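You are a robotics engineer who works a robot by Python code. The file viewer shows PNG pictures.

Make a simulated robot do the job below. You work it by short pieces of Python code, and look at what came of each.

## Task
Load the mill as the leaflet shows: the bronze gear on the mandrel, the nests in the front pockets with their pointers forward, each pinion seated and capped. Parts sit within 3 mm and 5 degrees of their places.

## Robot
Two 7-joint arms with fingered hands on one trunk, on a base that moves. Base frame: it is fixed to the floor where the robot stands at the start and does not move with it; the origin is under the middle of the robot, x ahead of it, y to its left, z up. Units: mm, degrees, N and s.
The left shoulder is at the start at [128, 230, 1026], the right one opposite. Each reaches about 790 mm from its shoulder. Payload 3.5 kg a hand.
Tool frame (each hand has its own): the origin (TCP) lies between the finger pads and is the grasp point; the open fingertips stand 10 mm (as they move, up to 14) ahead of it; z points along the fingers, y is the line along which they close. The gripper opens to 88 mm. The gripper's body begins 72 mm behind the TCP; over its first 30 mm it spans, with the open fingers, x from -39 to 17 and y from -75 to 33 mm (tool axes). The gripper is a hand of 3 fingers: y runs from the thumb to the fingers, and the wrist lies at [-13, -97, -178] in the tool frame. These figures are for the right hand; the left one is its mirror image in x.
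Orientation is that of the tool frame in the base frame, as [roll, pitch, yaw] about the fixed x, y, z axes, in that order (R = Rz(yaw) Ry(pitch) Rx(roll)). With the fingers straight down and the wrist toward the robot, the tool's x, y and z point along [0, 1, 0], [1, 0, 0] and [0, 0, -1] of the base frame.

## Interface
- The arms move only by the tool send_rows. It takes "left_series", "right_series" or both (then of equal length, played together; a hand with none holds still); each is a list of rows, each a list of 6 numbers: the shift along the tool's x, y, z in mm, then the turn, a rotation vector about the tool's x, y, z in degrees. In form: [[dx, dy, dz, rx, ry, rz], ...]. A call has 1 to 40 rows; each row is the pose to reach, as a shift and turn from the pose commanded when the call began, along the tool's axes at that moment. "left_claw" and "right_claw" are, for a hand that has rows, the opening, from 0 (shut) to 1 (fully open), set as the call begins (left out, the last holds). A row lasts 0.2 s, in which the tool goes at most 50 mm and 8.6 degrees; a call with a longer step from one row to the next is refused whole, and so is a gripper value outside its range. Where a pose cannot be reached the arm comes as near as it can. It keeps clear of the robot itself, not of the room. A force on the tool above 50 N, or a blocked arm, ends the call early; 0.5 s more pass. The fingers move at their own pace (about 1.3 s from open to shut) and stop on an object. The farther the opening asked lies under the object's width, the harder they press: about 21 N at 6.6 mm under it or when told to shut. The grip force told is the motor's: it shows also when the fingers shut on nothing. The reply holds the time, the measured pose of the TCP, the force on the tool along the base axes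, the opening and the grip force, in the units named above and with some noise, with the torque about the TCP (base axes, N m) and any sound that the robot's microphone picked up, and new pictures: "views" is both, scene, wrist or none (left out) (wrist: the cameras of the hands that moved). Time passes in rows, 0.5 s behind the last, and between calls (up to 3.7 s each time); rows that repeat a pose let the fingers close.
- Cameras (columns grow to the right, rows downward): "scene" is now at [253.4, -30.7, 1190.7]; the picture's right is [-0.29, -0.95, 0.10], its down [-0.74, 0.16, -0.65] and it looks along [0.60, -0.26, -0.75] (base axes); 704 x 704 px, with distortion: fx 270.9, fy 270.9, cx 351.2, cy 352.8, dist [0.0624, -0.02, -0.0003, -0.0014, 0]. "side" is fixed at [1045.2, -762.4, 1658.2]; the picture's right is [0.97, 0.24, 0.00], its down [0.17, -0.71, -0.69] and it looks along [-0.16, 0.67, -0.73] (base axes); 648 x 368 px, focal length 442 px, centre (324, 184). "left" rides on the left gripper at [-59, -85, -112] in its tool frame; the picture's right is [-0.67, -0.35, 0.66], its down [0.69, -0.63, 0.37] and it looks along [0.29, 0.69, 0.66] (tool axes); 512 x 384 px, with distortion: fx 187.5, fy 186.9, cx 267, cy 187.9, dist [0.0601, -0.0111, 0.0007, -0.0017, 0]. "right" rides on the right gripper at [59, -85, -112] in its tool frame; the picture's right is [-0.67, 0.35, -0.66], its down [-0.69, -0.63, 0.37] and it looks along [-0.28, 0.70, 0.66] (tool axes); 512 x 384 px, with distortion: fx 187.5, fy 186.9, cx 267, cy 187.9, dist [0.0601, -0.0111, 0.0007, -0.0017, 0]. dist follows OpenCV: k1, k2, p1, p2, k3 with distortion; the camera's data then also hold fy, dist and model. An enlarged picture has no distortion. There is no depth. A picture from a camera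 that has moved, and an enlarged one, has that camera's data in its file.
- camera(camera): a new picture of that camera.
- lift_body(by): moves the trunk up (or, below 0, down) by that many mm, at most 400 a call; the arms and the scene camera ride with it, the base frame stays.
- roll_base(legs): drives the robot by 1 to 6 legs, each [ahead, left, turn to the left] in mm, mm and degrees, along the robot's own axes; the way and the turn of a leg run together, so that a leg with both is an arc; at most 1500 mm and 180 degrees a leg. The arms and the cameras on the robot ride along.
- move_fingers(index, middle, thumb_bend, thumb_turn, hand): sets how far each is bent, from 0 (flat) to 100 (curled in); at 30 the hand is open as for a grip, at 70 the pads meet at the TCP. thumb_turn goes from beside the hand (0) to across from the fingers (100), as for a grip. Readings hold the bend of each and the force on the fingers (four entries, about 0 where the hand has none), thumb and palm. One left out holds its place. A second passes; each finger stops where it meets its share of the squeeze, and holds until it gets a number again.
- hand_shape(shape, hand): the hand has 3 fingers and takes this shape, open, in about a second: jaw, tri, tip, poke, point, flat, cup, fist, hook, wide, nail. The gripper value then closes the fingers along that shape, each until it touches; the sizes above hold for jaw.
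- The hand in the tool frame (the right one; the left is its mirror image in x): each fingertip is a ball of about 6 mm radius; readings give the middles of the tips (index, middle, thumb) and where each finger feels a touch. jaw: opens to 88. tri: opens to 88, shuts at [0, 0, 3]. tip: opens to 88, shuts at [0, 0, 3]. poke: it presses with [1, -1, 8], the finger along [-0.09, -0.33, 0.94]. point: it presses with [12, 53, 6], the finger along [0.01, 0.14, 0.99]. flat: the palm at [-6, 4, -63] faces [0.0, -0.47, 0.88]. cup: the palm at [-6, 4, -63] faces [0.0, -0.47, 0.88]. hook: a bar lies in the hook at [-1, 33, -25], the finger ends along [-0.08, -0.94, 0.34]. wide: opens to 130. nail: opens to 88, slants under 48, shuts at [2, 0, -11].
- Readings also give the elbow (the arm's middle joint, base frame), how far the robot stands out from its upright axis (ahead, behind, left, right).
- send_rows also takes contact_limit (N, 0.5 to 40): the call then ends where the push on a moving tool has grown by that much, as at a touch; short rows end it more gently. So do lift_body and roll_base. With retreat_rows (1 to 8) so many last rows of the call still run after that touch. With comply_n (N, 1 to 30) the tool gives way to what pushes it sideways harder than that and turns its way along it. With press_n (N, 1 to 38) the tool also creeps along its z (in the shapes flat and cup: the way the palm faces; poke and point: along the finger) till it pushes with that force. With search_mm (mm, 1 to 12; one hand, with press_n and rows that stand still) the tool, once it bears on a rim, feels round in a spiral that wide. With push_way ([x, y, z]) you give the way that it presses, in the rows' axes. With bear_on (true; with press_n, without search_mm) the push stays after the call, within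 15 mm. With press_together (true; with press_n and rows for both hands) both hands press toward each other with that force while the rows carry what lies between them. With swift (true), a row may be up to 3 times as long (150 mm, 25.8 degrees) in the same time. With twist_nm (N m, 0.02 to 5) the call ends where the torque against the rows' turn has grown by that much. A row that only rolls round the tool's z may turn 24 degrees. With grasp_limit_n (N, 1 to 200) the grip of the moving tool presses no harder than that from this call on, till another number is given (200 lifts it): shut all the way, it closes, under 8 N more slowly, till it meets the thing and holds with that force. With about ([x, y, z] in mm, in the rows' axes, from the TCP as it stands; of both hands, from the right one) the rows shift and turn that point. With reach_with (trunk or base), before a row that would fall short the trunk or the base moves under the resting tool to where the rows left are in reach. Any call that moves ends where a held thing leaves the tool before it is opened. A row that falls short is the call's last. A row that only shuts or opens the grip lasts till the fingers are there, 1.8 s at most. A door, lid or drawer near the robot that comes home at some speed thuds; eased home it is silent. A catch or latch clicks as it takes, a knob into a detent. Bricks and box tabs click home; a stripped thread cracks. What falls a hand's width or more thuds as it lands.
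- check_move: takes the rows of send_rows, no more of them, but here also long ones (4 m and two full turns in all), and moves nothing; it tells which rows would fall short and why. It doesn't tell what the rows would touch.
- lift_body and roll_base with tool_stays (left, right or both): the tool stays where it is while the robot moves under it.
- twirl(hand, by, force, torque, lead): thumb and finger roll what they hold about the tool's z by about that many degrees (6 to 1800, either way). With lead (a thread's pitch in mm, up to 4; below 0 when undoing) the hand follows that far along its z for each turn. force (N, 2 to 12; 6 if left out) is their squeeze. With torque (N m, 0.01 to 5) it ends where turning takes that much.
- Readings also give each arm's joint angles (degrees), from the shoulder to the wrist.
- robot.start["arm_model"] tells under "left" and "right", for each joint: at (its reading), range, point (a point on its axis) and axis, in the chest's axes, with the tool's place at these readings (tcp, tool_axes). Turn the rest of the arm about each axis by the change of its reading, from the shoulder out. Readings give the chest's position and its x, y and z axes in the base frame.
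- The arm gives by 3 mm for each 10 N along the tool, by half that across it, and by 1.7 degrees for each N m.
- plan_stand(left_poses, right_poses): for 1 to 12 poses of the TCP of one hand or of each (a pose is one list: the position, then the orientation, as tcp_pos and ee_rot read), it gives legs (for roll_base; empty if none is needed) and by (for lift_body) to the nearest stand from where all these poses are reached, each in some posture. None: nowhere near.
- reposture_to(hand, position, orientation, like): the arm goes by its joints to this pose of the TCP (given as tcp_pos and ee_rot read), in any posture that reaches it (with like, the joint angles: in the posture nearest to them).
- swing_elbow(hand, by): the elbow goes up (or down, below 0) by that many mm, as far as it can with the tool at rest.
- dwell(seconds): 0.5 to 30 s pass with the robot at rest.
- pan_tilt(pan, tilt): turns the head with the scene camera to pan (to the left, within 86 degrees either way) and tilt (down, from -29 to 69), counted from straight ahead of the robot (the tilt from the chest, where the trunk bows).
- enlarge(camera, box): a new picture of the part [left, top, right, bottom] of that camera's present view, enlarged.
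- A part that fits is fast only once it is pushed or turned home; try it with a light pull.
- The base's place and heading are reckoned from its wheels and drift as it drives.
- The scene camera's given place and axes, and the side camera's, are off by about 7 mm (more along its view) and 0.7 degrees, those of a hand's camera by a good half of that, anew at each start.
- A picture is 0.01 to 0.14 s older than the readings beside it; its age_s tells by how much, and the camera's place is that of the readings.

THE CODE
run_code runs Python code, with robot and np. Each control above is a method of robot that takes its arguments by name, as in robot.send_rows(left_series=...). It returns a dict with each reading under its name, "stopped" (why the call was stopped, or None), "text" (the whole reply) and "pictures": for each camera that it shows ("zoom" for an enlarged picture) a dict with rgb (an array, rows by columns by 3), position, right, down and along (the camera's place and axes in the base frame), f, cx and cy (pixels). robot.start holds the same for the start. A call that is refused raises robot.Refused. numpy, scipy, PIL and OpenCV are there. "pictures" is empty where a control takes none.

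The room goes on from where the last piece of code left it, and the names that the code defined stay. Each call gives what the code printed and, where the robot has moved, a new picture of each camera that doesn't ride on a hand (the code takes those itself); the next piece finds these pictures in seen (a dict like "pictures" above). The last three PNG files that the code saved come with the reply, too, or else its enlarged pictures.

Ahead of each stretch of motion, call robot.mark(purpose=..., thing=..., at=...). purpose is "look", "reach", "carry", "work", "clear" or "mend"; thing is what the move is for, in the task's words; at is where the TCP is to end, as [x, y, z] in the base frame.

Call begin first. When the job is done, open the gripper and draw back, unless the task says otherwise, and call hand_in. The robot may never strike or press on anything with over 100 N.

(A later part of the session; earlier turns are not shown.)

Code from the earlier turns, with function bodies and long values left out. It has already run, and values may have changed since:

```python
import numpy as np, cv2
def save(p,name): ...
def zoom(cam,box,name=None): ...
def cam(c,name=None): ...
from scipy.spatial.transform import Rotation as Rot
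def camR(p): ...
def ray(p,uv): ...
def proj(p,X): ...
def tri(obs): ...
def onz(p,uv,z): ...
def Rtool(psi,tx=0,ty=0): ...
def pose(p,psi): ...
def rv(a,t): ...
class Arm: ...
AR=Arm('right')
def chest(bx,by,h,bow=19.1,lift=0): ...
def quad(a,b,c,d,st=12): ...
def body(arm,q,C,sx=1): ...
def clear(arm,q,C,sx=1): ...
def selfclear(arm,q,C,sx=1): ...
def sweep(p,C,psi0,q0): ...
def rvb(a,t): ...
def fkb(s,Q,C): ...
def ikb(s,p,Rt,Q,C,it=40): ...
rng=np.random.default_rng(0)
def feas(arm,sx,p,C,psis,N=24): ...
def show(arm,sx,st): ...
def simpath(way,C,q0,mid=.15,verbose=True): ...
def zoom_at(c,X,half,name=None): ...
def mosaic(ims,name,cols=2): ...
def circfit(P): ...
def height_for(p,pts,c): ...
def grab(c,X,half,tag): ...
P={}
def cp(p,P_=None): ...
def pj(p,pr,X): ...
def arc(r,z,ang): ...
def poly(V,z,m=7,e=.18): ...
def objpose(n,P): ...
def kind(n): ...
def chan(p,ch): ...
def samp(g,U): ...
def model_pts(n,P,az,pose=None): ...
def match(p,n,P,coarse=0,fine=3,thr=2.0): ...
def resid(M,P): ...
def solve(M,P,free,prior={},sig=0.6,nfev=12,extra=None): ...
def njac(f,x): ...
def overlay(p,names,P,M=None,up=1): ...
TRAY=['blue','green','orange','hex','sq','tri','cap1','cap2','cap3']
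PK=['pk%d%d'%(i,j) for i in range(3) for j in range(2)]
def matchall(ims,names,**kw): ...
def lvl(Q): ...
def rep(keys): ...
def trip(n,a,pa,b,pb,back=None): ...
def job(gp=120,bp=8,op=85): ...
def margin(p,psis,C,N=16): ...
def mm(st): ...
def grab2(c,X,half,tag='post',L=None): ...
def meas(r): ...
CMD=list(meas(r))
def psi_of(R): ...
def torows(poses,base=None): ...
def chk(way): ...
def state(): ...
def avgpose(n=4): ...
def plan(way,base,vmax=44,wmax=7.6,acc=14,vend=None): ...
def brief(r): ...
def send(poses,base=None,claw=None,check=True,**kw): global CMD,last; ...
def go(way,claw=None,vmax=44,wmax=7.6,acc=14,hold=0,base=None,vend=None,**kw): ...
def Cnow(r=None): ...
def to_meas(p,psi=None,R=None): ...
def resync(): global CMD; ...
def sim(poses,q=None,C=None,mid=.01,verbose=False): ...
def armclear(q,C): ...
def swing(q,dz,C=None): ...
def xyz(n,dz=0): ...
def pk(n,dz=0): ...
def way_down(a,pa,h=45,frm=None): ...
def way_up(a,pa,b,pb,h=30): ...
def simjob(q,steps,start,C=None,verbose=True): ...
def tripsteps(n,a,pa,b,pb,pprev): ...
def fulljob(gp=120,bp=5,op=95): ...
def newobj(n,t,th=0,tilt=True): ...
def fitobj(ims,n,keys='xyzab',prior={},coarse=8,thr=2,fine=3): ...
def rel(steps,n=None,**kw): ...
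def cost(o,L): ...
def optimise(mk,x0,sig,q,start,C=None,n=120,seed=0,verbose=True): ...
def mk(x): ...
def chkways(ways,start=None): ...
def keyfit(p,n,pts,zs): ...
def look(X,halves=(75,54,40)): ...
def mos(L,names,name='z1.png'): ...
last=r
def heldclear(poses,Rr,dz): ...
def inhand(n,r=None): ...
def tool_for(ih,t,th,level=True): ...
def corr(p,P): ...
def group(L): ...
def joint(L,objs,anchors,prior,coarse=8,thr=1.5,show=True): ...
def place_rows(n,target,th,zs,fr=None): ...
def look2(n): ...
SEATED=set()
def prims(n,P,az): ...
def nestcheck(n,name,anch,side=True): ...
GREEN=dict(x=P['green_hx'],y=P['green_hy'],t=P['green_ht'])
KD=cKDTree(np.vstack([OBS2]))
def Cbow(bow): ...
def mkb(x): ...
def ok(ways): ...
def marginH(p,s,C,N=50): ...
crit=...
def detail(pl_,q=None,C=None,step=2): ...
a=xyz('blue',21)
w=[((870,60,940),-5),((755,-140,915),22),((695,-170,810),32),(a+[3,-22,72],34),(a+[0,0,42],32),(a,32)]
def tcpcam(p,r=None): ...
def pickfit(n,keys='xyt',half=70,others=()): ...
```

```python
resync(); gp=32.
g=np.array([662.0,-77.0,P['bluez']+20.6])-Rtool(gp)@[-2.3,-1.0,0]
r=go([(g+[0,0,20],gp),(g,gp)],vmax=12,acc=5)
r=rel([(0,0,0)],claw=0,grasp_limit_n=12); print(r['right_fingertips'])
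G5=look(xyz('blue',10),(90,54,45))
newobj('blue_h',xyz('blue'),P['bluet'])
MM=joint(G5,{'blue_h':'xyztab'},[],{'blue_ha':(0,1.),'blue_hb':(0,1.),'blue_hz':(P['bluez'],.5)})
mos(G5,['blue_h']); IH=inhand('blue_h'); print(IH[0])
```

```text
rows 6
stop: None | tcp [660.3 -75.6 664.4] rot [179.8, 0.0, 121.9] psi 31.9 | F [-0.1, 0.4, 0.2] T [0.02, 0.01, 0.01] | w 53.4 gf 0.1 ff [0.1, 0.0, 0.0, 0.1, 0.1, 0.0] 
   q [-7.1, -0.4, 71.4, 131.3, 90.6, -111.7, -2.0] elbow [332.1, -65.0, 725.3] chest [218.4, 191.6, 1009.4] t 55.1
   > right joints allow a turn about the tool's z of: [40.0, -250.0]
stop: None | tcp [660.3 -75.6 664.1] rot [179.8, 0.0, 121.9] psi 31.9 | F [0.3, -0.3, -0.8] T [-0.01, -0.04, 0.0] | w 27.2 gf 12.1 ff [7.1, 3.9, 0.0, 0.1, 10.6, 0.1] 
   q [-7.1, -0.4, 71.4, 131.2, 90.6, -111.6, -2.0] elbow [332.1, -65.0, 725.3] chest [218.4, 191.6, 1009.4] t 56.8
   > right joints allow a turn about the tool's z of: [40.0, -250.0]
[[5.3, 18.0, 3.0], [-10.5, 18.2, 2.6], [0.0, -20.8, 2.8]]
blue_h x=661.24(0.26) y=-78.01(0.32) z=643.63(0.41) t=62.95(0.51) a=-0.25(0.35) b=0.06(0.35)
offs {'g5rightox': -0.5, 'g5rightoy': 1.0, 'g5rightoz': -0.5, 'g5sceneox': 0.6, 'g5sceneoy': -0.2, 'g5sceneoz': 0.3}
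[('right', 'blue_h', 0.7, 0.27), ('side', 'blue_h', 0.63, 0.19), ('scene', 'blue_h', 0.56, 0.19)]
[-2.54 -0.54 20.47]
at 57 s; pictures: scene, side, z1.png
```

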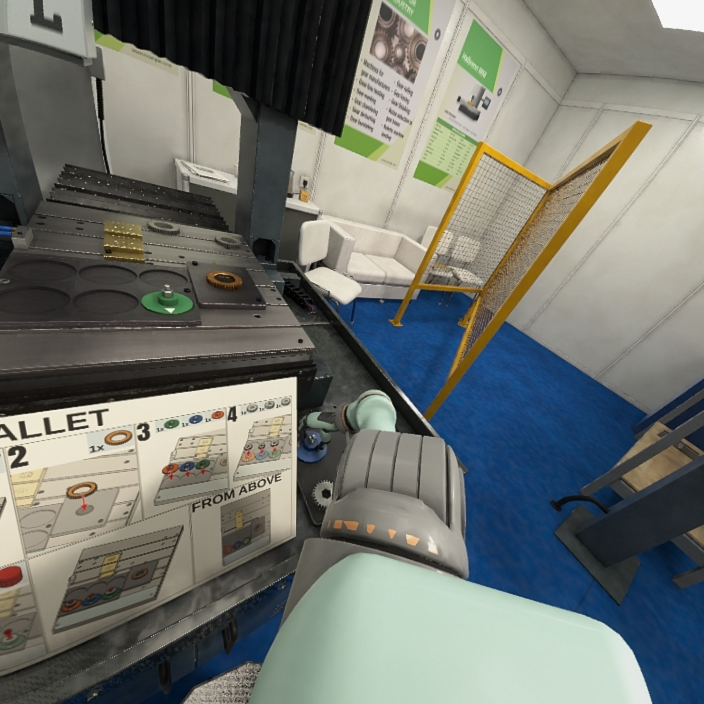

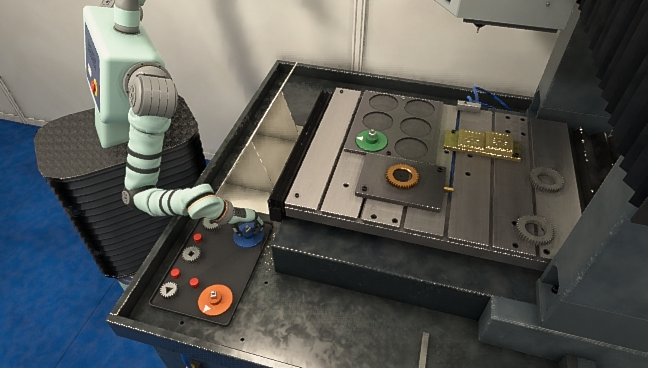

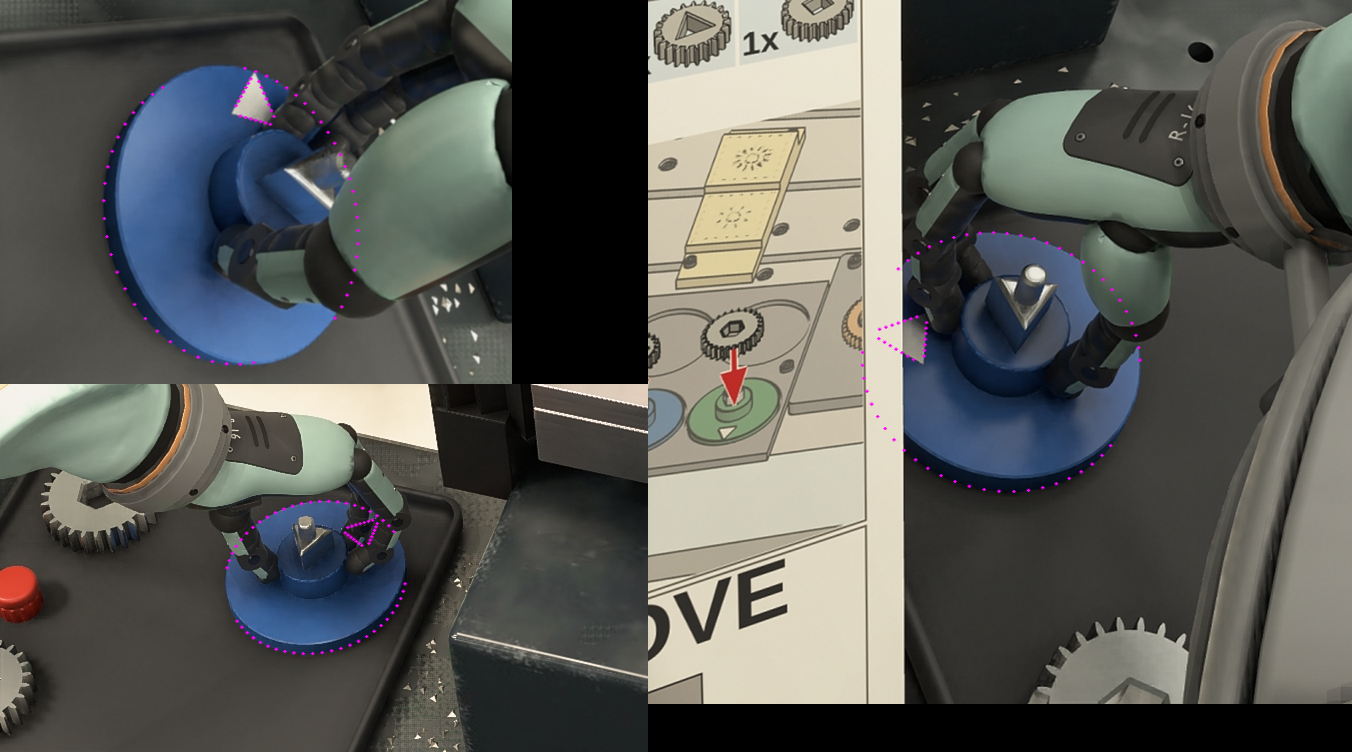

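```python
resync(); a0=CMD[0]
w1=[(a0+[0,-2,28],32),(a0+[0,-38,72],36),((680,-175,812),38),((745,-150,915),36),((790,-110,945),33)]
pl_=plan(w1,CMD); q=detail(pl_,step=3); print(heldclear(pl_,42,21).round()); print(chkways([w1]))
def Cturn(d):
    R,t=Cnow(); D=rv((0,0,1),np.radians(d)); o=np.array([167.,143.5,0]); return D@R,D@(t-o)+o
for d in (0,8,16): print(d,clear(AR,q,Cturn(d)),AR.fk(q,Cturn(d))[0])
x,R,_,_=AR.fk(q,Cturn(16)); b=pk('blue',16)
q2=simjob(q,[('carry',[((900,160,950),60),(b+[-12,-15,55],72),(b+[0,0,20],76),(b,76)]),('back',[(b+[0,0,1],5)]),('turn',[(b,76)])],(x,R),C=Cturn(16))
```

```text
0 [660. -76. 675.] 32 e0 [  -8.    1.   71.  132.   92. -112.    1.] [335. -72. 726.] clr 29 pt23 [731. -48. 740.]
3 [ 662. -132.  755.] 37 e0 [ -21.   17.   78.  128.  114. -115.    7.] [ 347. -169.  785.] clr 18 pt23 [730. -95. 785.]
6 [ 700. -170.  855.] 38 e0 [ -31.   37.   86.  116.  128. -114.   13.] [ 393. -238.  873.] clr 54 pt23 [770. -95. 852.]
9 [ 771. -129.  935.] 34 e0 [ -34.   58.   87.  108.  128. -109.   25.] [ 472. -254.  946.] clr 102 pt23 [806. -96. 852.]
11 [ 790. -110.  945.] 33 e0 [ -34.   63.   85.  107.  126. -107.   29.] [ 492. -250.  959.] clr 112 pt23 [830. -85. 852.]
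[52. 56. 46. 37. 49. 51. 40. 43. 48. 62. 70. 72.]
every row is in reach
0 112.0161832389384 [ 790. -110.  945.]
8 112.03098311443114 [819.22 -20.83 945.  ]
16 94.33536515618783 [835.74  71.54 945.  ]
     carry n=9 err 0 clr 34@8 self 270 marg 18/j5 [  9.  99.   9.  65. 143. -75. -22.] [ 707.    4. 1038.]
      back n=13 err 0 clr 34@0 self 280 marg 22/j5 [-30. 107.  41.  87.  94. -74.  85.] [ 695.    2. 1082.]
      turn n=13 err 0 clr 34@11 self 281 marg 15/j5 [  7. 102.   5.  64. 149. -72. -26.] [ 705.    6. 1053.]
at 57 s; pictures: scene, side
```

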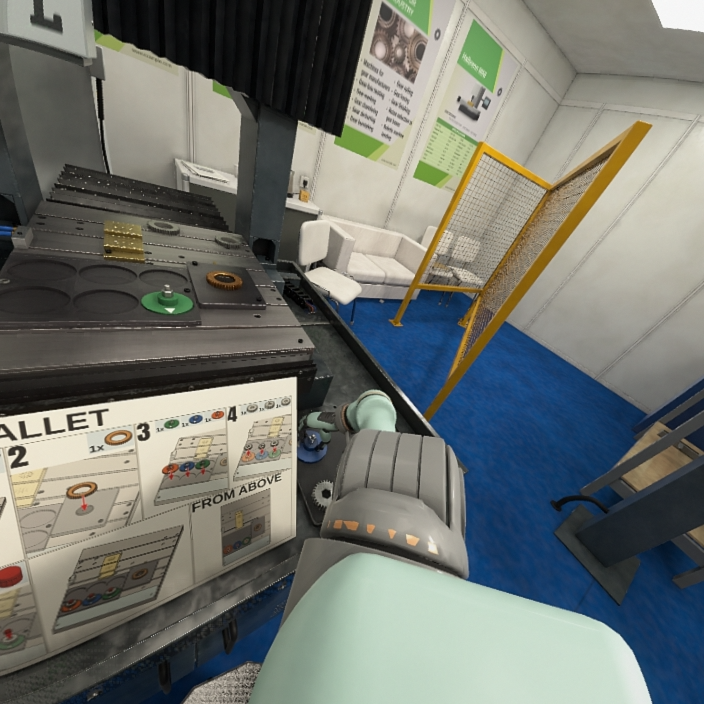

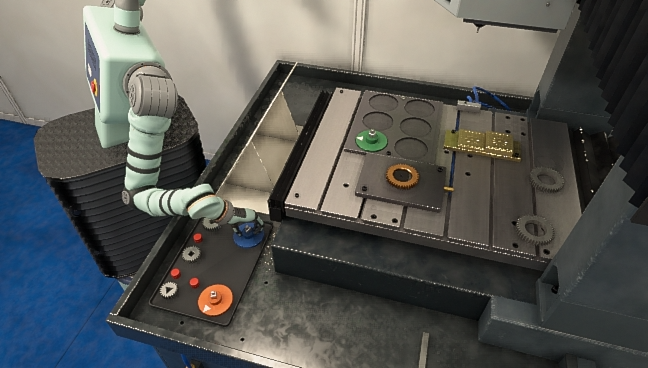

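```python
robot.mark(purpose="carry", thing="blue nest", at=list(map(float,pk('blue',16))))
r=go(w1)
if r and not r['stopped'] and r['right_grip_width']>20:
    r=robot.roll_base(legs=[[0,0,16]]); last=r; brief(r); print(r['robot x, y, heading'],r['left_elbow']); resync()
```

```text
rows 12
stop: None | tcp [ 791.  -109.8  945.4] rot [179.9, -0.2, 123.0] psi 33.0 | F [-0.8, -0.2, -1.9] T [0.02, 0.01, -0.02] | w 26.0 gf 12.1 ff [7.2, 4.0, 0.1, 0.0, 11.1, 0.0] 
   q [-34.8, 62.5, 87.0, 107.1, 126.9, -107.5, 28.8] elbow [492.6, -249.6, 960.9] chest [221.0, 191.4, 1007.9] t 60.4
   > right joints allow a turn about the tool's z of: [100.0, -50.0]
stop: None | tcp [838.3  78.5 944.9] rot [180.0, -0.2, 139.5] psi 49.5 | F [0.4, -0.1, -1.7] T [0.01, -0.03, 0.02] | w 26.0 gf 12.0 ff [7.1, 4.1, 0.0, 0.0, 11.1, 0.0] 
   q [-34.8, 62.5, 87.0, 107.0, 126.9, -107.5, 28.7] elbow [589.9, -144.0, 959.2] chest [205.0, 204.5, 1006.1] t 61.8
[164.6, 147.1, 59.3] [19.4, 609.5, 1209.5]
at 62 s; pictures: scene, side
```

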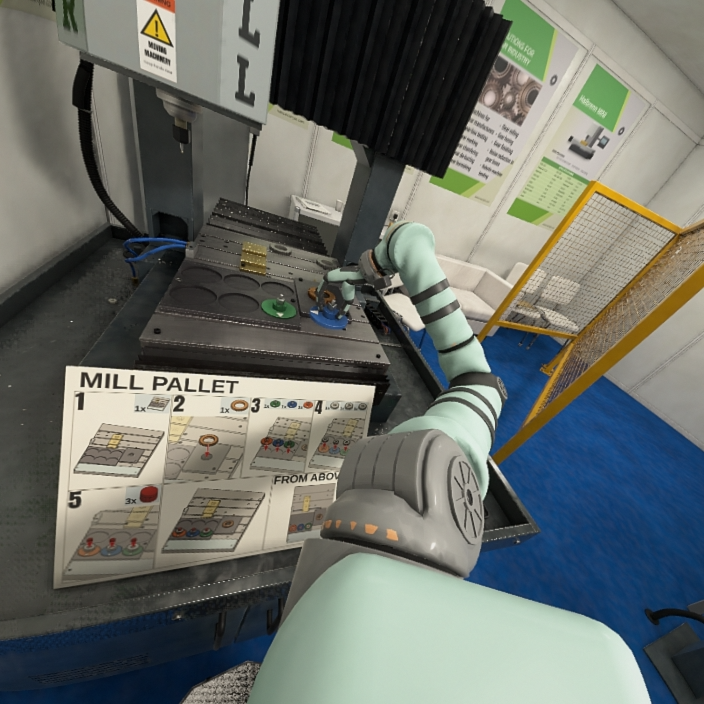

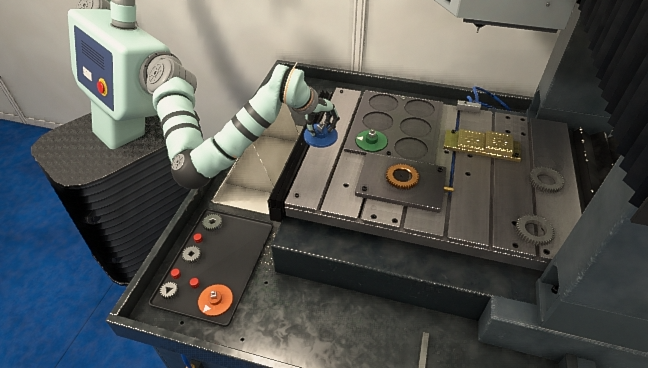

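```python
_corr2=corr
P.update(ex=0.,ey=0.,eh=0.)
O2=np.array([167.,144,0])
def corr(p,P):
    pos,R=_corr2(p,P)
    if p.get('tag')=='post2':
        D=rv((0,0,1),np.radians(P['eh'])); pos=D@(pos-O2)+O2+[P['ex'],P['ey'],0]; R=D@R
    return pos,R
newobj('green_p',(GREEN['x'],GREEN['y'],853.7),GREEN['t'],tilt=False); SEATED.add('green_p')
L=[grab2('scene',(1010,290,860),58,'post2',[]),grab2('scene',(1000,190,860),58,'post2',[]),grab2('right',pk('green'),50,'post2',[]),grab2('right',pk('blue')+[30,40,0],50,'post2',[])]
for p in L[2:]: p['position']=p['position']+tcpcam(p)
MM=matchall(L,['pk10','pk20','pk11','pk21','green_p'],coarse=14,thr=1.2)
print([(m['p']['cam'],m['n'],m['sh'],round(m['frac'],2)) for m in MM])
pri={**group(L),'ex':(0,2),'ey':(0,2),'eh':(0,.5)}
for it in range(3):
    s=solve(MM,P,list(pri),pri,sig=[3,1,.5][it]); 
    if it: MM=matchall(L,['pk10','pk20','pk11','pk21','green_p'],thr=1.2)
print({k:(round(P[k],2),round(s[k],2)) for k in pri}); print([round(float(np.median(np.abs(x))),2) for x in resid(MM,P)])
mosaic([overlay(p,PK+['green_p'],P) for p in L],'z1.png')
```

```text
[('scene', 'pk10', array([-5., -1.]), np.float64(1.0)), ('scene', 'pk20', array([-3.,  1.]), np.float64(0.76)), ('scene', 'pk11', array([-5., -1.]), np.float64(1.0)), ('scene', 'pk21', array([-4.,  0.]), np.float64(0.84)), ('scene', 'green_p', array([-5., -1.]), np.float64(0.54)), ('scene', 'pk10', array([-5., -1.]), np.float64(1.0)), ('scene', 'pk11', array([-5., -1.]), np.float64(1.0)), ('scene', 'green_p', array([-5., -1.]), np.float64(0.93)), ('right', 'green_p', array([-2., -6.]), np.float64(0.62)), ('right', 'pk10', array([-3., -5.]), np.float64(1.0)), ('right', 'pk20', array([-3., -4.]), np.float64(0.56)), ('right', 'pk11', array([-6., -5.]), np.float64(0.6)), ('right', 'pk21',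 array([-4., -4.]), np.float64(1.0))]
{'g6sceneox': (-0.04, np.float64(0.89)), 'g6sceneoy': (0.32, np.float64(0.81)), 'g6sceneoz': (-0.05, np.float64(0.36)), 'g6rightox': (0.01, np.float64(0.86)), 'g6rightoy': (-0.78, np.float64(0.82)), 'g6rightoz': (1.05, np.float64(0.27)), 'ex': (-0.11, np.float64(0.86)), 'ey': (-1.2, np.float64(1.08)), 'eh': (-0.08, np.float64(0.06))}
[0.18, 0.12, 0.09, 0.2, 1.38, 0.1, 0.05, 0.87, 0.24, 0.05, 0.31, 0.18]
at 62 s; pictures: z1.png
```

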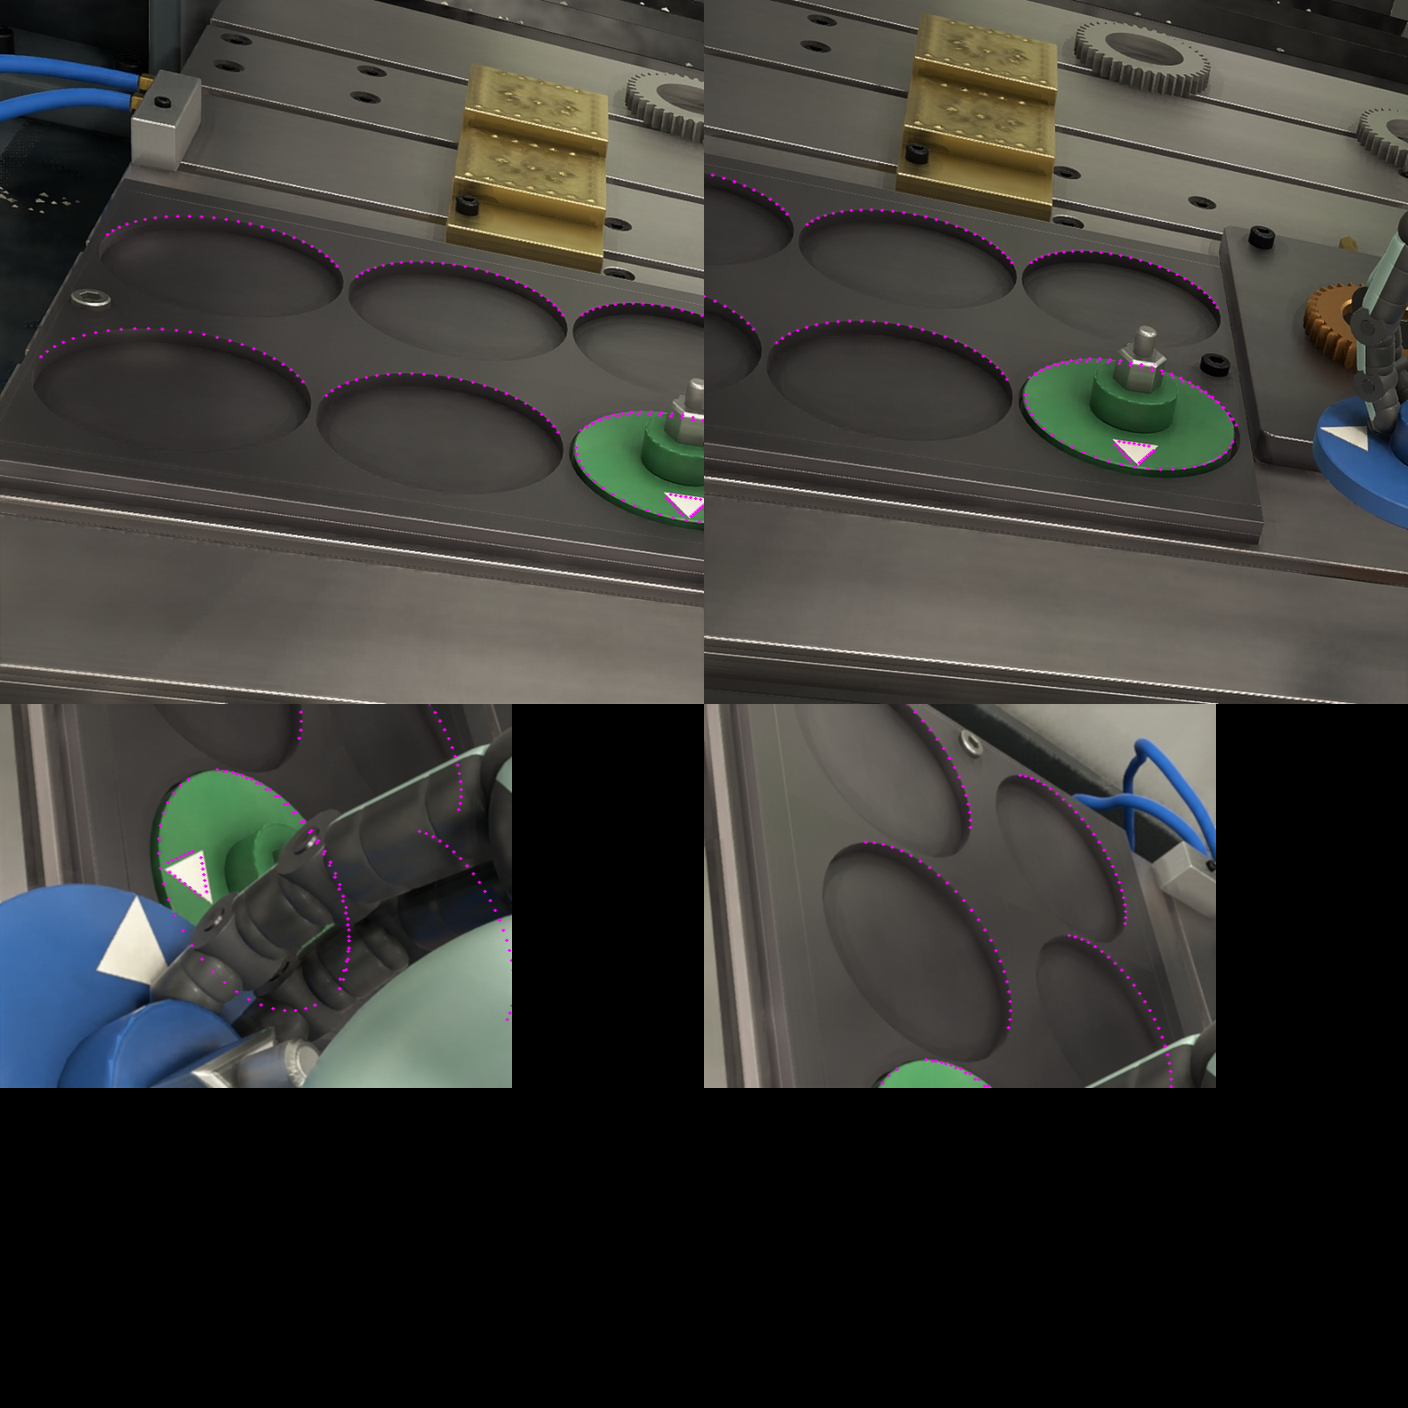

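```python
D=rv((0,0,1),np.radians(P['eh'])); e=np.array([P['ex'],P['ey'],0]); f_=lambda X:D.T@(np.array(X,float)-O2-e)+O2
for n in TRAY+['plate','man','green_p']:
    X=f_(xyz(n)); P[n+'x'],P[n+'y']=float(X[0]),float(X[1]); P[n+'t']-=P['eh']
o_=np.array([200.,150,0]); d_=f_(o_+[P['dx'],P['dy'],0])-o_; P['dx'],P['dy']=float(d_[0]),float(d_[1]); P['dh']-=P['eh']; P.update(ex=0.,ey=0.,eh=0.)
FRONT=180+P['platet']; print(pk('green'),pk('blue'),pk('orange'),FRONT)
_grab2=grab2
def grab2(c,X,half,tag='post',L=None):
    p=_grab2(c,X,half,tag,L if L is not None else [])
    if c=='right': p['position']=p['position']+tcpcam(p)
    return p
pm,Rm=meas(last); newobj('blue_h',pm+Rm@IH[0],P['blue_ht']+psi_of(Rm)-31.9)
G5=look(xyz('blue_h',10),(90,54,50))
MM=joint(G5,{'blue_h':'xyztab'},[],{'blue_ha':(0,2.),'blue_hb':(0,2.)}); IH=inhand('blue_h'); print(IH[0],Rot.from_matrix(Rm@IH[1]).as_euler('xyz',degrees=True))
pe=78.; th=P['blue_ht']+pe-psi_of(Rm)
bt,Rb=tool_for(IH,pk('blue',8),th); tl=Rot.from_matrix(Rtool(psi_of(Rb)).T@Rb).as_rotvec(degrees=True); print(bt,psi_of(Rb),tl,th)
w=[((885,190,942),62),(bt+[-14,-10,25],74,tl),(bt,psi_of(Rb),tl)]
pl_=plan(w,CMD,vmax=38,acc=12); q=detail(pl_); print([round(float(np.linalg.norm(p_[:2]-pk('green')[:2]))) for p_,_ in pl_],[round(p_[2]-21) for p_,_ in pl_]); print(chkways([w]))
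```

```text
[958.5  163.51 858.97] [960.98 255.38 858.97] [963.45 347.24 858.97] 178.4575953836665
blue_h x=837.28(0.32) y=76.45(0.65) z=923.70(0.59) t=81.25(0.56) a=0.38(0.24) b=1.00(0.29)
offs {'g7rightox': -0.8, 'g7rightoy': 0.2, 'g7rightoz': 0.5, 'g7sceneox': -0.2, 'g7sceneoy': 0.1, 'g7sceneoz': 0.1}
[('right', 'blue_h', 0.68, 0.27), ('side', 'blue_h', 0.59, 0.73), ('scene', 'blue_h', 0.8, 0.26)]
[-0.63 -2.22 21.2 ] [ 1.05 -0.22 81.25]
[960.51 257.61 888.17] 78.00317972377623 [-0.36 -0.81  0.  ] 109.74874440333622
0 [840.  87. 945.] 50 e0 [ -34.   64.   85.  106.  126. -107.   29.] [ 598. -138.  960.] clr 85 pt3 [642.  14. 912.]
2 [855. 133. 944.] 55 e0 [ -30.   71.   79.  104.  124. -103.   27.] [ 628. -116.  970.] clr 65 pt3 [642.  14. 912.]
4 [887. 192. 942.] 62 e0 [-22.  81.  67.  93. 124. -97.  18.] [666. -75. 989.] clr 44 pt3 [642.  14. 912.]
6 [933. 237. 923.] 71 e0 [-10.  91.  46.  77. 130. -88.  -1.] [ 695.  -29. 1016.] clr 45 pt3 [642.  14. 912.]
8 [958. 256. 894.] 77 e0 [  4.  98.  20.  66. 141. -80. -19.] [ 708.    2. 1033.] clr 53 pt23 [963. 298. 860.]
9 [961. 258. 888.] 78 e0 [  7.  98.  16.  65. 141. -80. -21.] [ 710.    6. 1031.] clr 48 pt23 [975. 298. 860.]
[141, 128, 108, 89, 77, 73, 78, 88, 93, 94] [924, 924, 923, 922, 921, 914, 902, 887, 873, 867]
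every row is in reach
at 62 s; pictures: scene, side, 338_zoom.png, 340_zoom.png, 342_zoom.png
```

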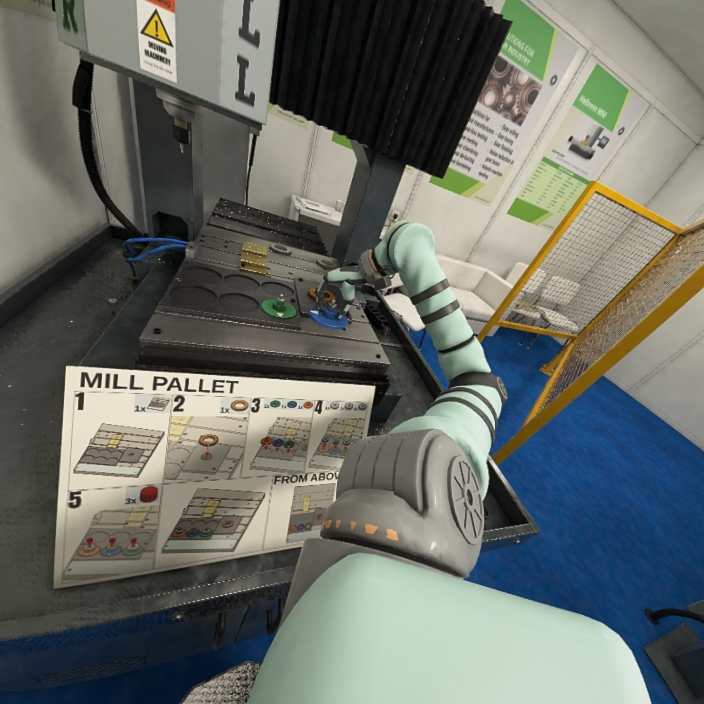

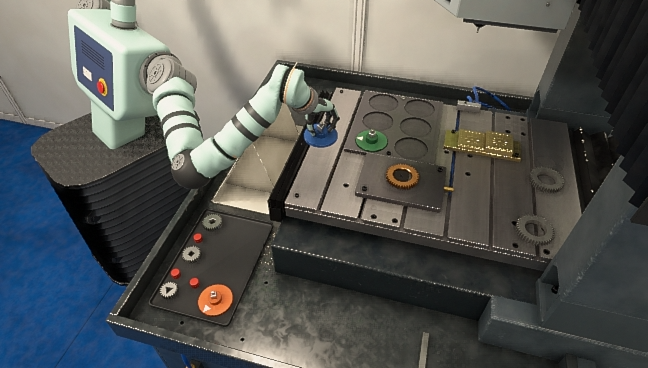

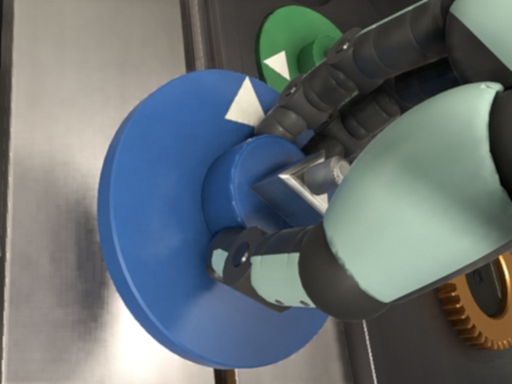

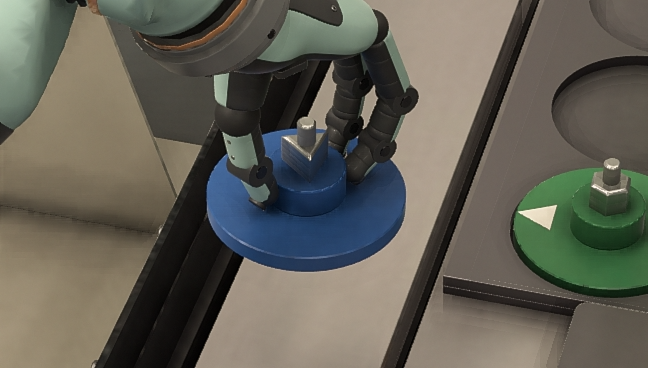

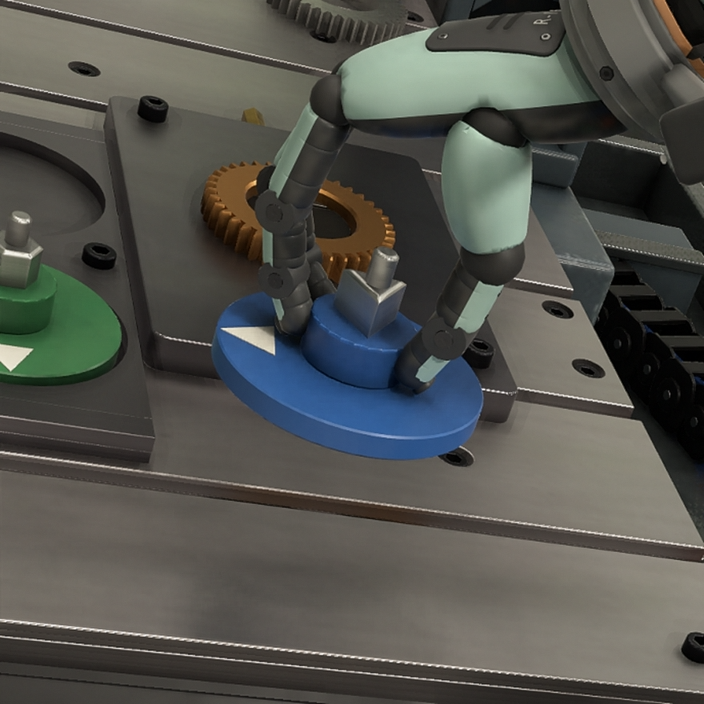

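```python
r=go(w,vmax=38,acc=12)
def heldfit(n,anch,IH,halves=(95,54,45),extra=(),skipr=None,tilt=2.):
    pm,Rm=meas(last); R=Rm@IH[1]; yaw=np.degrees(np.arctan2(R[1,0],R[0,0])); newobj(n,pm+Rm@IH[0],yaw)
    tv=Rot.from_matrix(R@rv((0,0,1),-np.radians(yaw))).as_rotvec(degrees=True); P[n+'a'],P[n+'b']=float(tv[0]),float(tv[1])
    L=look(xyz(n,5),halves)
    L[0]['skip']=list(anch) if skipr is None else skipr
    for c,X,h in extra: L.append(grab2(c,X,h)); L[-1]['skip']=[n]
    MM=joint(L,{n:'xyztab'},anch,{n+'a':(tv[0],tilt),n+'b':(tv[1],tilt)})
    mos(L[:3],[n]+anch); return L
G5=heldfit('blue_h',['pk20','pk11','pk21','pk01'],IH,extra=[('scene',(1030,300,860),58),('side',(1020,300,860),54)])
print(pk('blue'),inhand('blue_h')[0])
```

```text
rows 10
stop: None | tcp [961.5 256.6 886.8] rot [179.6, 0.7, 168.0] psi 78.0 | F [0.0, 0.4, -1.8] T [-0.02, -0.05, 0.01] | w 26.2 gf 11.2 ff [7.2, 4.4, 0.1, 0.0, 11.1, 0.1] 
   q [3.8, 97.4, 20.0, 65.3, 141.4, -79.9, -20.7] elbow [709.3, 3.3, 1028.8] chest [206.0, 207.6, 1006.4] t 64.3
   > right joints allow a turn about the tool's z of: [160.0, -40.0]
blue_h x=962.33(0.22) y=255.39(0.21) z=864.99(0.15) t=109.24(0.51) a=-0.14(0.24) b=0.68(0.24)
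offs {'g8rightox': -0.5, 'g8rightoy': 0.9, 'g8rightoz': -0.5, 'g8sceneox': -0.1, 'g8sceneoy': -0.0, 'g8sceneoz': 0.0}
[('right', 'blue_h', 0.73, 0.22), ('side', 'blue_h', 0.59, 0.24), ('side', 'pk20', 0.64, 0.22), ('side', 'pk11', 1.0, 0.1), ('side', 'pk21', 0.88, 0.18), ('side', 'pk01', 1.0, 0.06), ('scene', 'blue_h', 0.79, 0.19), ('scene', 'pk20', 0.44, 0.07), ('scene', 'pk11', 0.6, 0.07), ('scene', 'pk21', 0.52, 0.18), ('scene', 'pk01', 0.64, 0.18), ('scene', 'pk20', 0.48, 0.08), ('scene', 'pk11', 0.72, 0.16), ('scene', 'pk21', 0.76, 0.22), ('scene', 'pk01', 0.48, 0.23), ('side', 'pk20', 0.64, 0.21), ('side', 'pk11', 1.0, 0.13), ('side', 'pk21', 1.0, 0.15), ('side', 'pk01', 0.88, 0.07)]
[960.98 255.38 858.97] [-0.8  -1.17 21.81]
at 64 s; pictures: scene, side, z1.png
```

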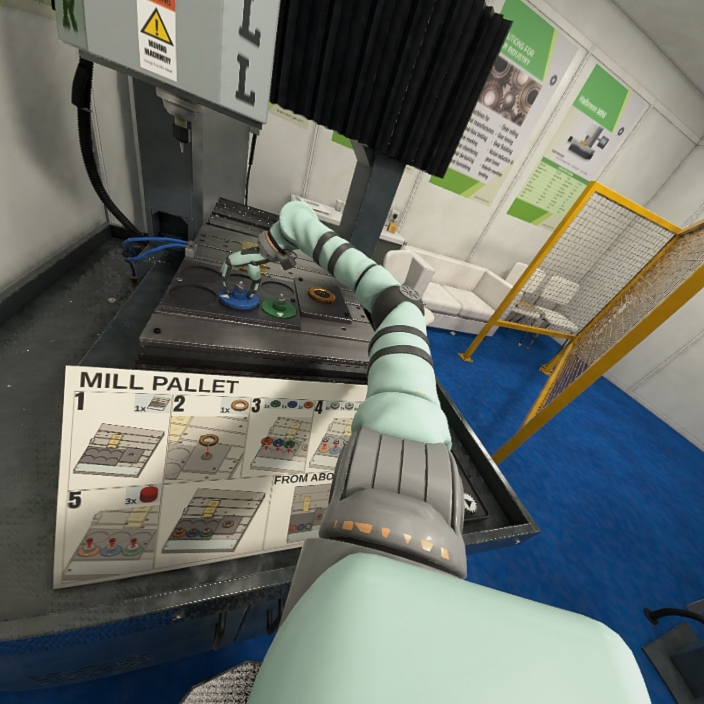

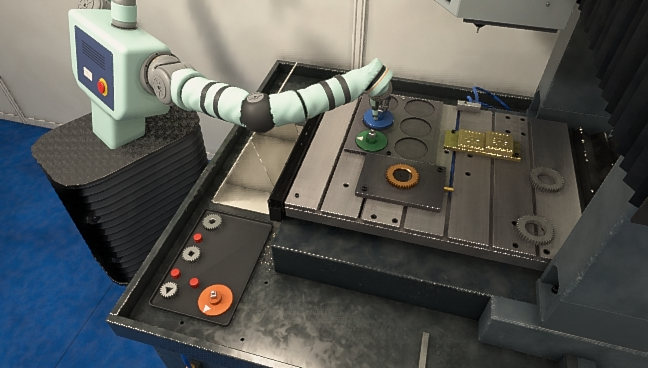

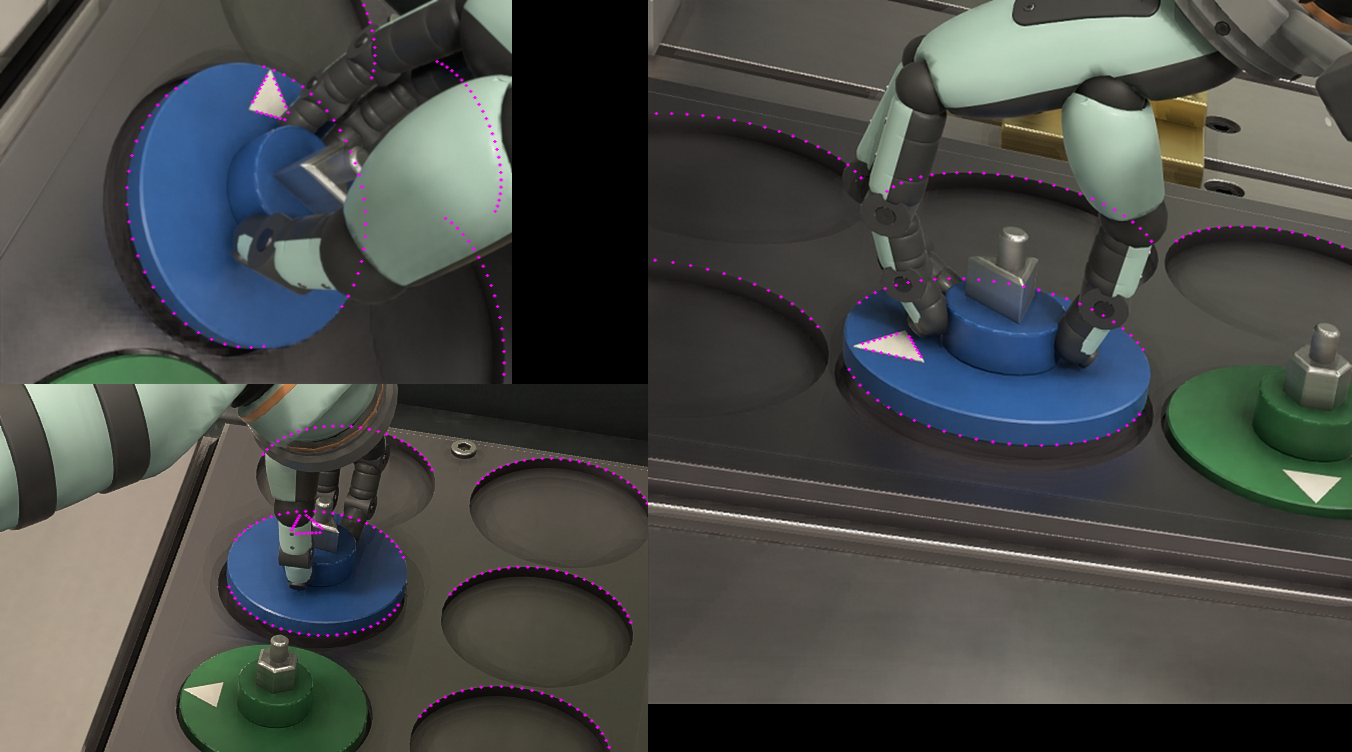

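```python
ps_=place_rows('blue_h',pk('blue'),P['blue_ht'],[863.5,861,858.5,856,854,852.5,851],fr=[.6])
r=send(ps_,contact_limit=4)
pm,Rm=meas(r)
print('nest z',(pm+Rm@inhand('blue_h',dict(right_tcp_pos=[961.5,256.6,886.8],right_ee_rot=[179.6,0.7,168.0]))[0]))
if 873<pm[2]<877.5:
    robot.mark(purpose="reach", thing="blue nest", at=list(map(float,pk('blue',16))))
    resync(); p0,R0=CMD
    tgt=np.r_[pk('blue')[:2],pm[2]-.5]
    w=[(tgt-Rtool(45)@[-1.8,-1,0]+[0,0,3],45),(tgt-Rtool(5)@[-1.8,-1,0],5)]
    pl_=[(p0,R0)]*2+plan(w,CMD); o,q=sim(pl_); print(o[:,0].max(),o[:,1].min(),o[:,3].min(),q.round())
    r=send(pl_,claw=.58)
    newobj('blue_p',np.r_[pk('blue')[:2],854],109.2); SEATED.add('blue_p')
    G5=nestcheck('blue_p','blue',['pk20','pk11','pk21','pk01'])
```

```text
stop: None | tcp [959.5 258.3 875.8] rot [179.6, 1.2, 167.9] psi 77.9 | F [0.2, -0.5, 1.3] T [-0.02, -0.03, -0.01] | w 26.2 gf 12.0 ff [7.9, 4.5, 0.1, 0.1, 12.1, 0.0] 
   q [2.6, 96.1, 20.7, 67.1, 139.3, -78.1, -20.8] elbow [708.0, -3.4, 1024.8] chest [204.0, 206.0, 1006.3] t 66.1
   > right joints allow a turn about the tool's z of: [170.0, -50.0]
nest z [960.52 257.05 854.  ]
0.0009476780466673251 34.4005476953686 24.03227701726678 [-28. 105.  41.  87.  94. -76.  85.]
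stop: None | tcp [960.4 256.5 873.4] rot [179.8, 0.0, 95.0] psi 5.0 | F [0.2, -0.4, 0.5] T [0.0, 0.01, 0.0] | w 51.9 gf 0.0 ff [0.1, 0.5, 0.1, 0.0, 0.5, 0.0] 
   q [-27.3, 103.6, 42.0, 89.2, 92.9, -78.3, 86.1] elbow [697.6, -2.0, 1069.6] chest [203.9, 206.2, 1006.3] t 71.4
   > right joints allow a turn about the tool's z of: [90.0, -110.0]
blue_p x=960.33(0.28) y=255.49(0.16) z=853.47(0.16) t=108.46(0.39) a=0.41(0.17) b=-0.22(0.18)
offs {'g9rightox': 0.5, 'g9rightoy': -0.6, 'g9rightoz': 0.0, 'g9sceneox': -0.1, 'g9sceneoy': 0.1, 'g9sceneoz': -0.0}
[('right', 'blue_p', 0.51, 0.37), ('side', 'blue_p', 0.58, 0.39), ('side', 'pk20', 0.48, 0.2), ('side', 'pk11', 1.0, 0.1), ('side', 'pk21', 0.84, 0.16), ('side', 'pk01', 1.0, 0.06), ('scene', 'blue_p', 0.86, 0.26), ('scene', 'pk20', 0.52, 0.13), ('scene', 'pk11', 0.68, 0.1), ('scene', 'pk21', 0.68, 0.25), ('scene', 'pk01', 0.6, 0.15), ('scene', 'pk20', 0.6, 0.12), ('scene', 'pk11', 0.68, 0.1), ('scene', 'pk21', 0.84, 0.15), ('scene', 'pk01', 1.0, 0.25)]
pocket [960.98 255.38 858.97] 178.4575953836665
at 71 s; pictures: scene, side, z1.png
```

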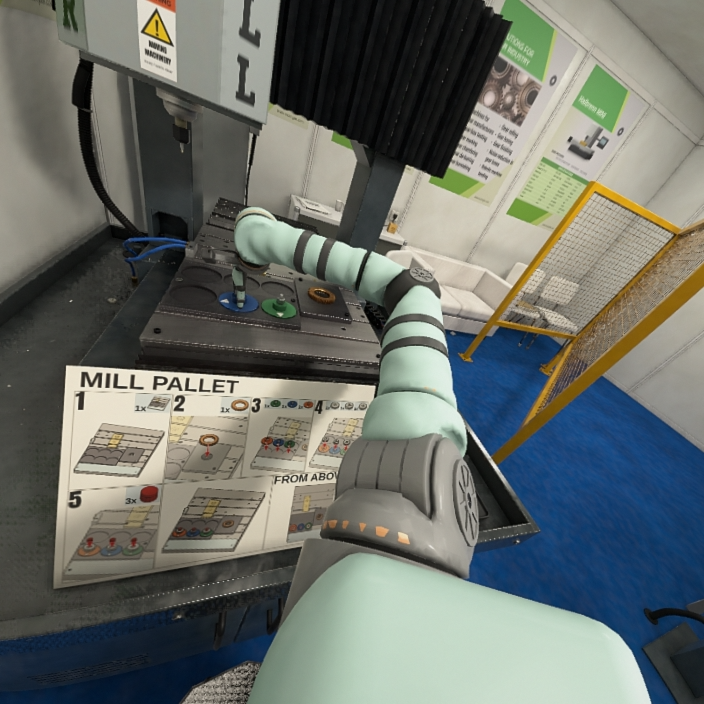

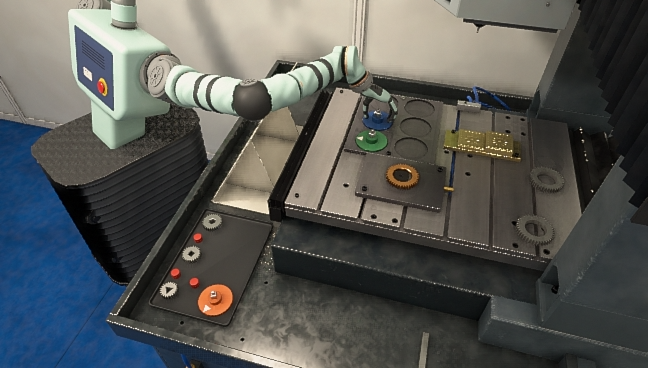

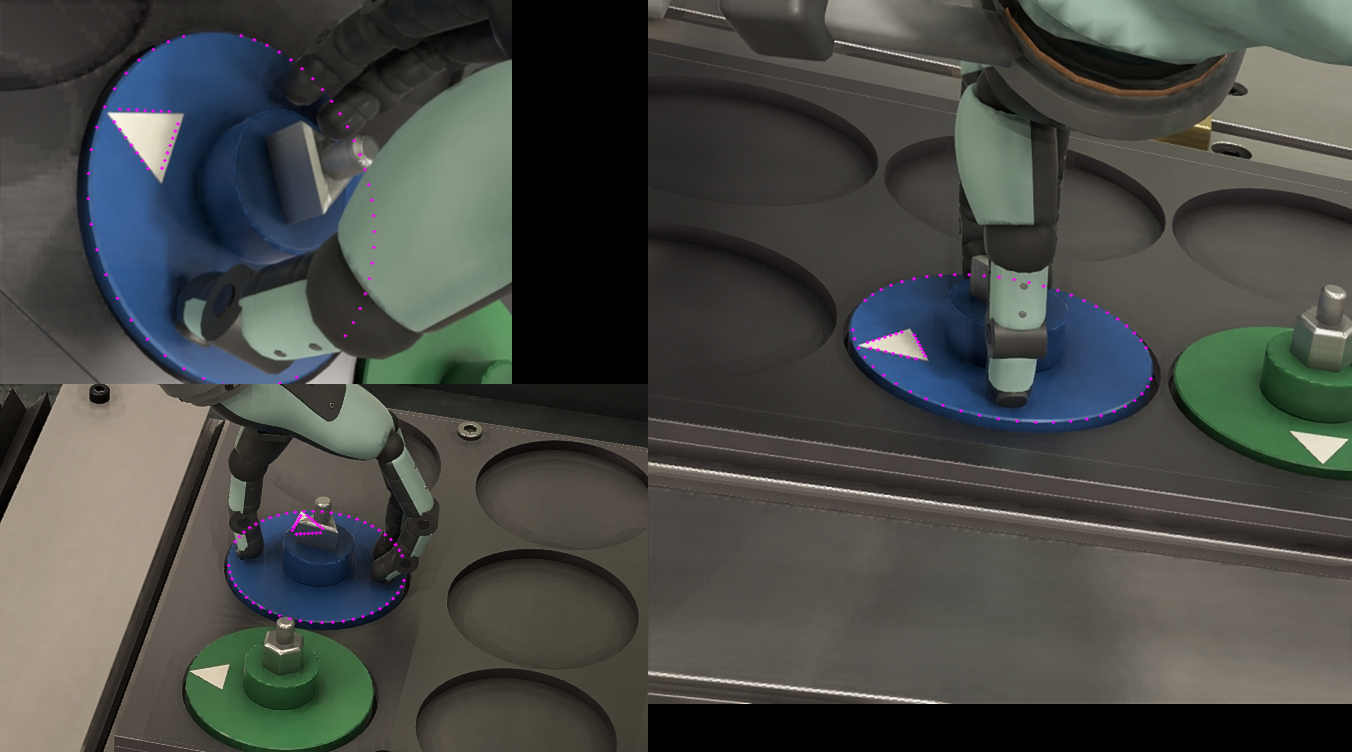

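```python
r=rel([(0,0,1.6)],check=False)  if False else None
r=rel([(0,0,1.6)]*6,claw=0,grasp_limit_n=12)
L=look(xyz('blue_p',5),(95,54,45))+[grab2('scene',(1030,300,860),58)]; L[0]['skip']=['pk20','pk11','pk21','pk01']; L[3]['skip']=['blue_p']
MM=joint(L,{'blue_p':'xyztab'},['pk20','pk11','pk21','pk01'],{'blue_pa':(0,1),'blue_pb':(0,1)},show=False); IH=inhand('blue_p'); print(IH[0])
mos(L[:3],['blue_p'])
t,R=objpose('blue_p',P); pm,Rm=meas(last); dth=FRONT-P['blue_pt']; print(dth)
fr=np.cumsum([2,4,6,7,7,7,7,7,7,6,5,3,2]); fr=fr/fr[-1]
ps_=[]
for i,f in enumerate(fr):
    Dm=rv((0,0,1),np.radians(dth*f)); tt=np.r_[t[:2]+(pk('blue')[:2]-t[:2])*min(1,3*f),t[2]+min(1.5,.8*(i+1))]
    ps_.append((tt+Dm@(pm-t)+(CMD[0]-pm),Dm@CMD[1]))
robot.mark(purpose="work", thing="blue nest", at=list(map(float,ps_[-1][0])))
if last['right_finger forces'][4]>7: r=send(ps_)
G5=heldfit('blue_p',['pk20','pk11','pk21','pk01'],IH,extra=[('scene',(1030,300,860),58)])
```

```text
stop: None | tcp [961.2 256.  875.2] rot [179.7, 0.0, 95.0] psi 5.0 | F [0.6, 0.8, -0.2] T [0.0, -0.01, -0.01] | w 26.2 gf 12.1 ff [7.3, 4.0, 0.0, 0.0, 10.0, 0.0] 
   q [-27.2, 103.5, 42.2, 89.2, 92.9, -78.6, 86.2] elbow [699.2, -3.6, 1067.9] chest [204.4, 206.3, 1006.2] t 73.1
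   > right joints allow a turn about the tool's z of: [90.0, -70.0]
blue_p x=960.25(0.24) y=255.15(0.16) z=853.46(0.15) t=108.26(0.43) a=0.43(0.18) b=-0.25(0.18)
offs {'g10rightox': 0.3, 'g10rightoy': 0.1, 'g10rightoz': -1.0, 'g10sceneox': -0.2, 'g10sceneoy': -0.0, 'g10sceneoz': 0.0}
[-0.76 -1.14 21.73]
70.20197978165166
stop: None | tcp [960.7 257.  876.8] rot [-179.9, 0.1, 165.2] psi 75.2 | F [0.6, 0.7, -0.4] T [0.01, -0.02, 0.01] | w 25.9 gf 11.9 ff [7.6, 4.3, 0.1, 0.0, 11.7, 0.0] 
   q [-0.6, 98.6, 19.3, 67.1, 141.5, -74.3, -20.0] elbow [706.0, 0.4, 1040.0] chest [205.4, 205.6, 1009.4] t 76.8
   > right joints allow a turn about the tool's z of: [160.0, -50.0]
blue_p x=960.84(0.18) y=255.23(0.22) z=855.02(0.15) t=175.83(0.34) a=0.85(0.27) b=0.40(0.22)
offs {'g11rightox': -0.7, 'g11rightoy': 0.6, 'g11rightoz': -0.5, 'g11sceneox': -0.5, 'g11sceneoy': -0.0, 'g11sceneoz': 0.2}
[('right', 'blue_p', 0.62, 0.44), ('side', 'blue_p', 0.86, 0.34), ('side', 'pk20', 0.48, 0.15), ('side', 'pk11', 1.0, 0.1), ('side', 'pk21', 0.84, 0.19), ('side', 'pk01', 1.0, 0.06), ('scene', 'blue_p', 0.59, 0.36), ('scene', 'pk20', 0.44, 0.2), ('scene', 'pk11', 0.6, 0.11), ('scene', 'pk21', 0.52, 0.19), ('scene', 'pk01', 0.6, 0.23), ('scene', 'pk20', 0.56, 0.08), ('scene', 'pk11', 0.68, 0.24), ('scene', 'pk21', 0.76, 0.13), ('scene', 'pk01', 0.48, 0.28)]
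at 77 s; pictures: scene, side, z1.png
```

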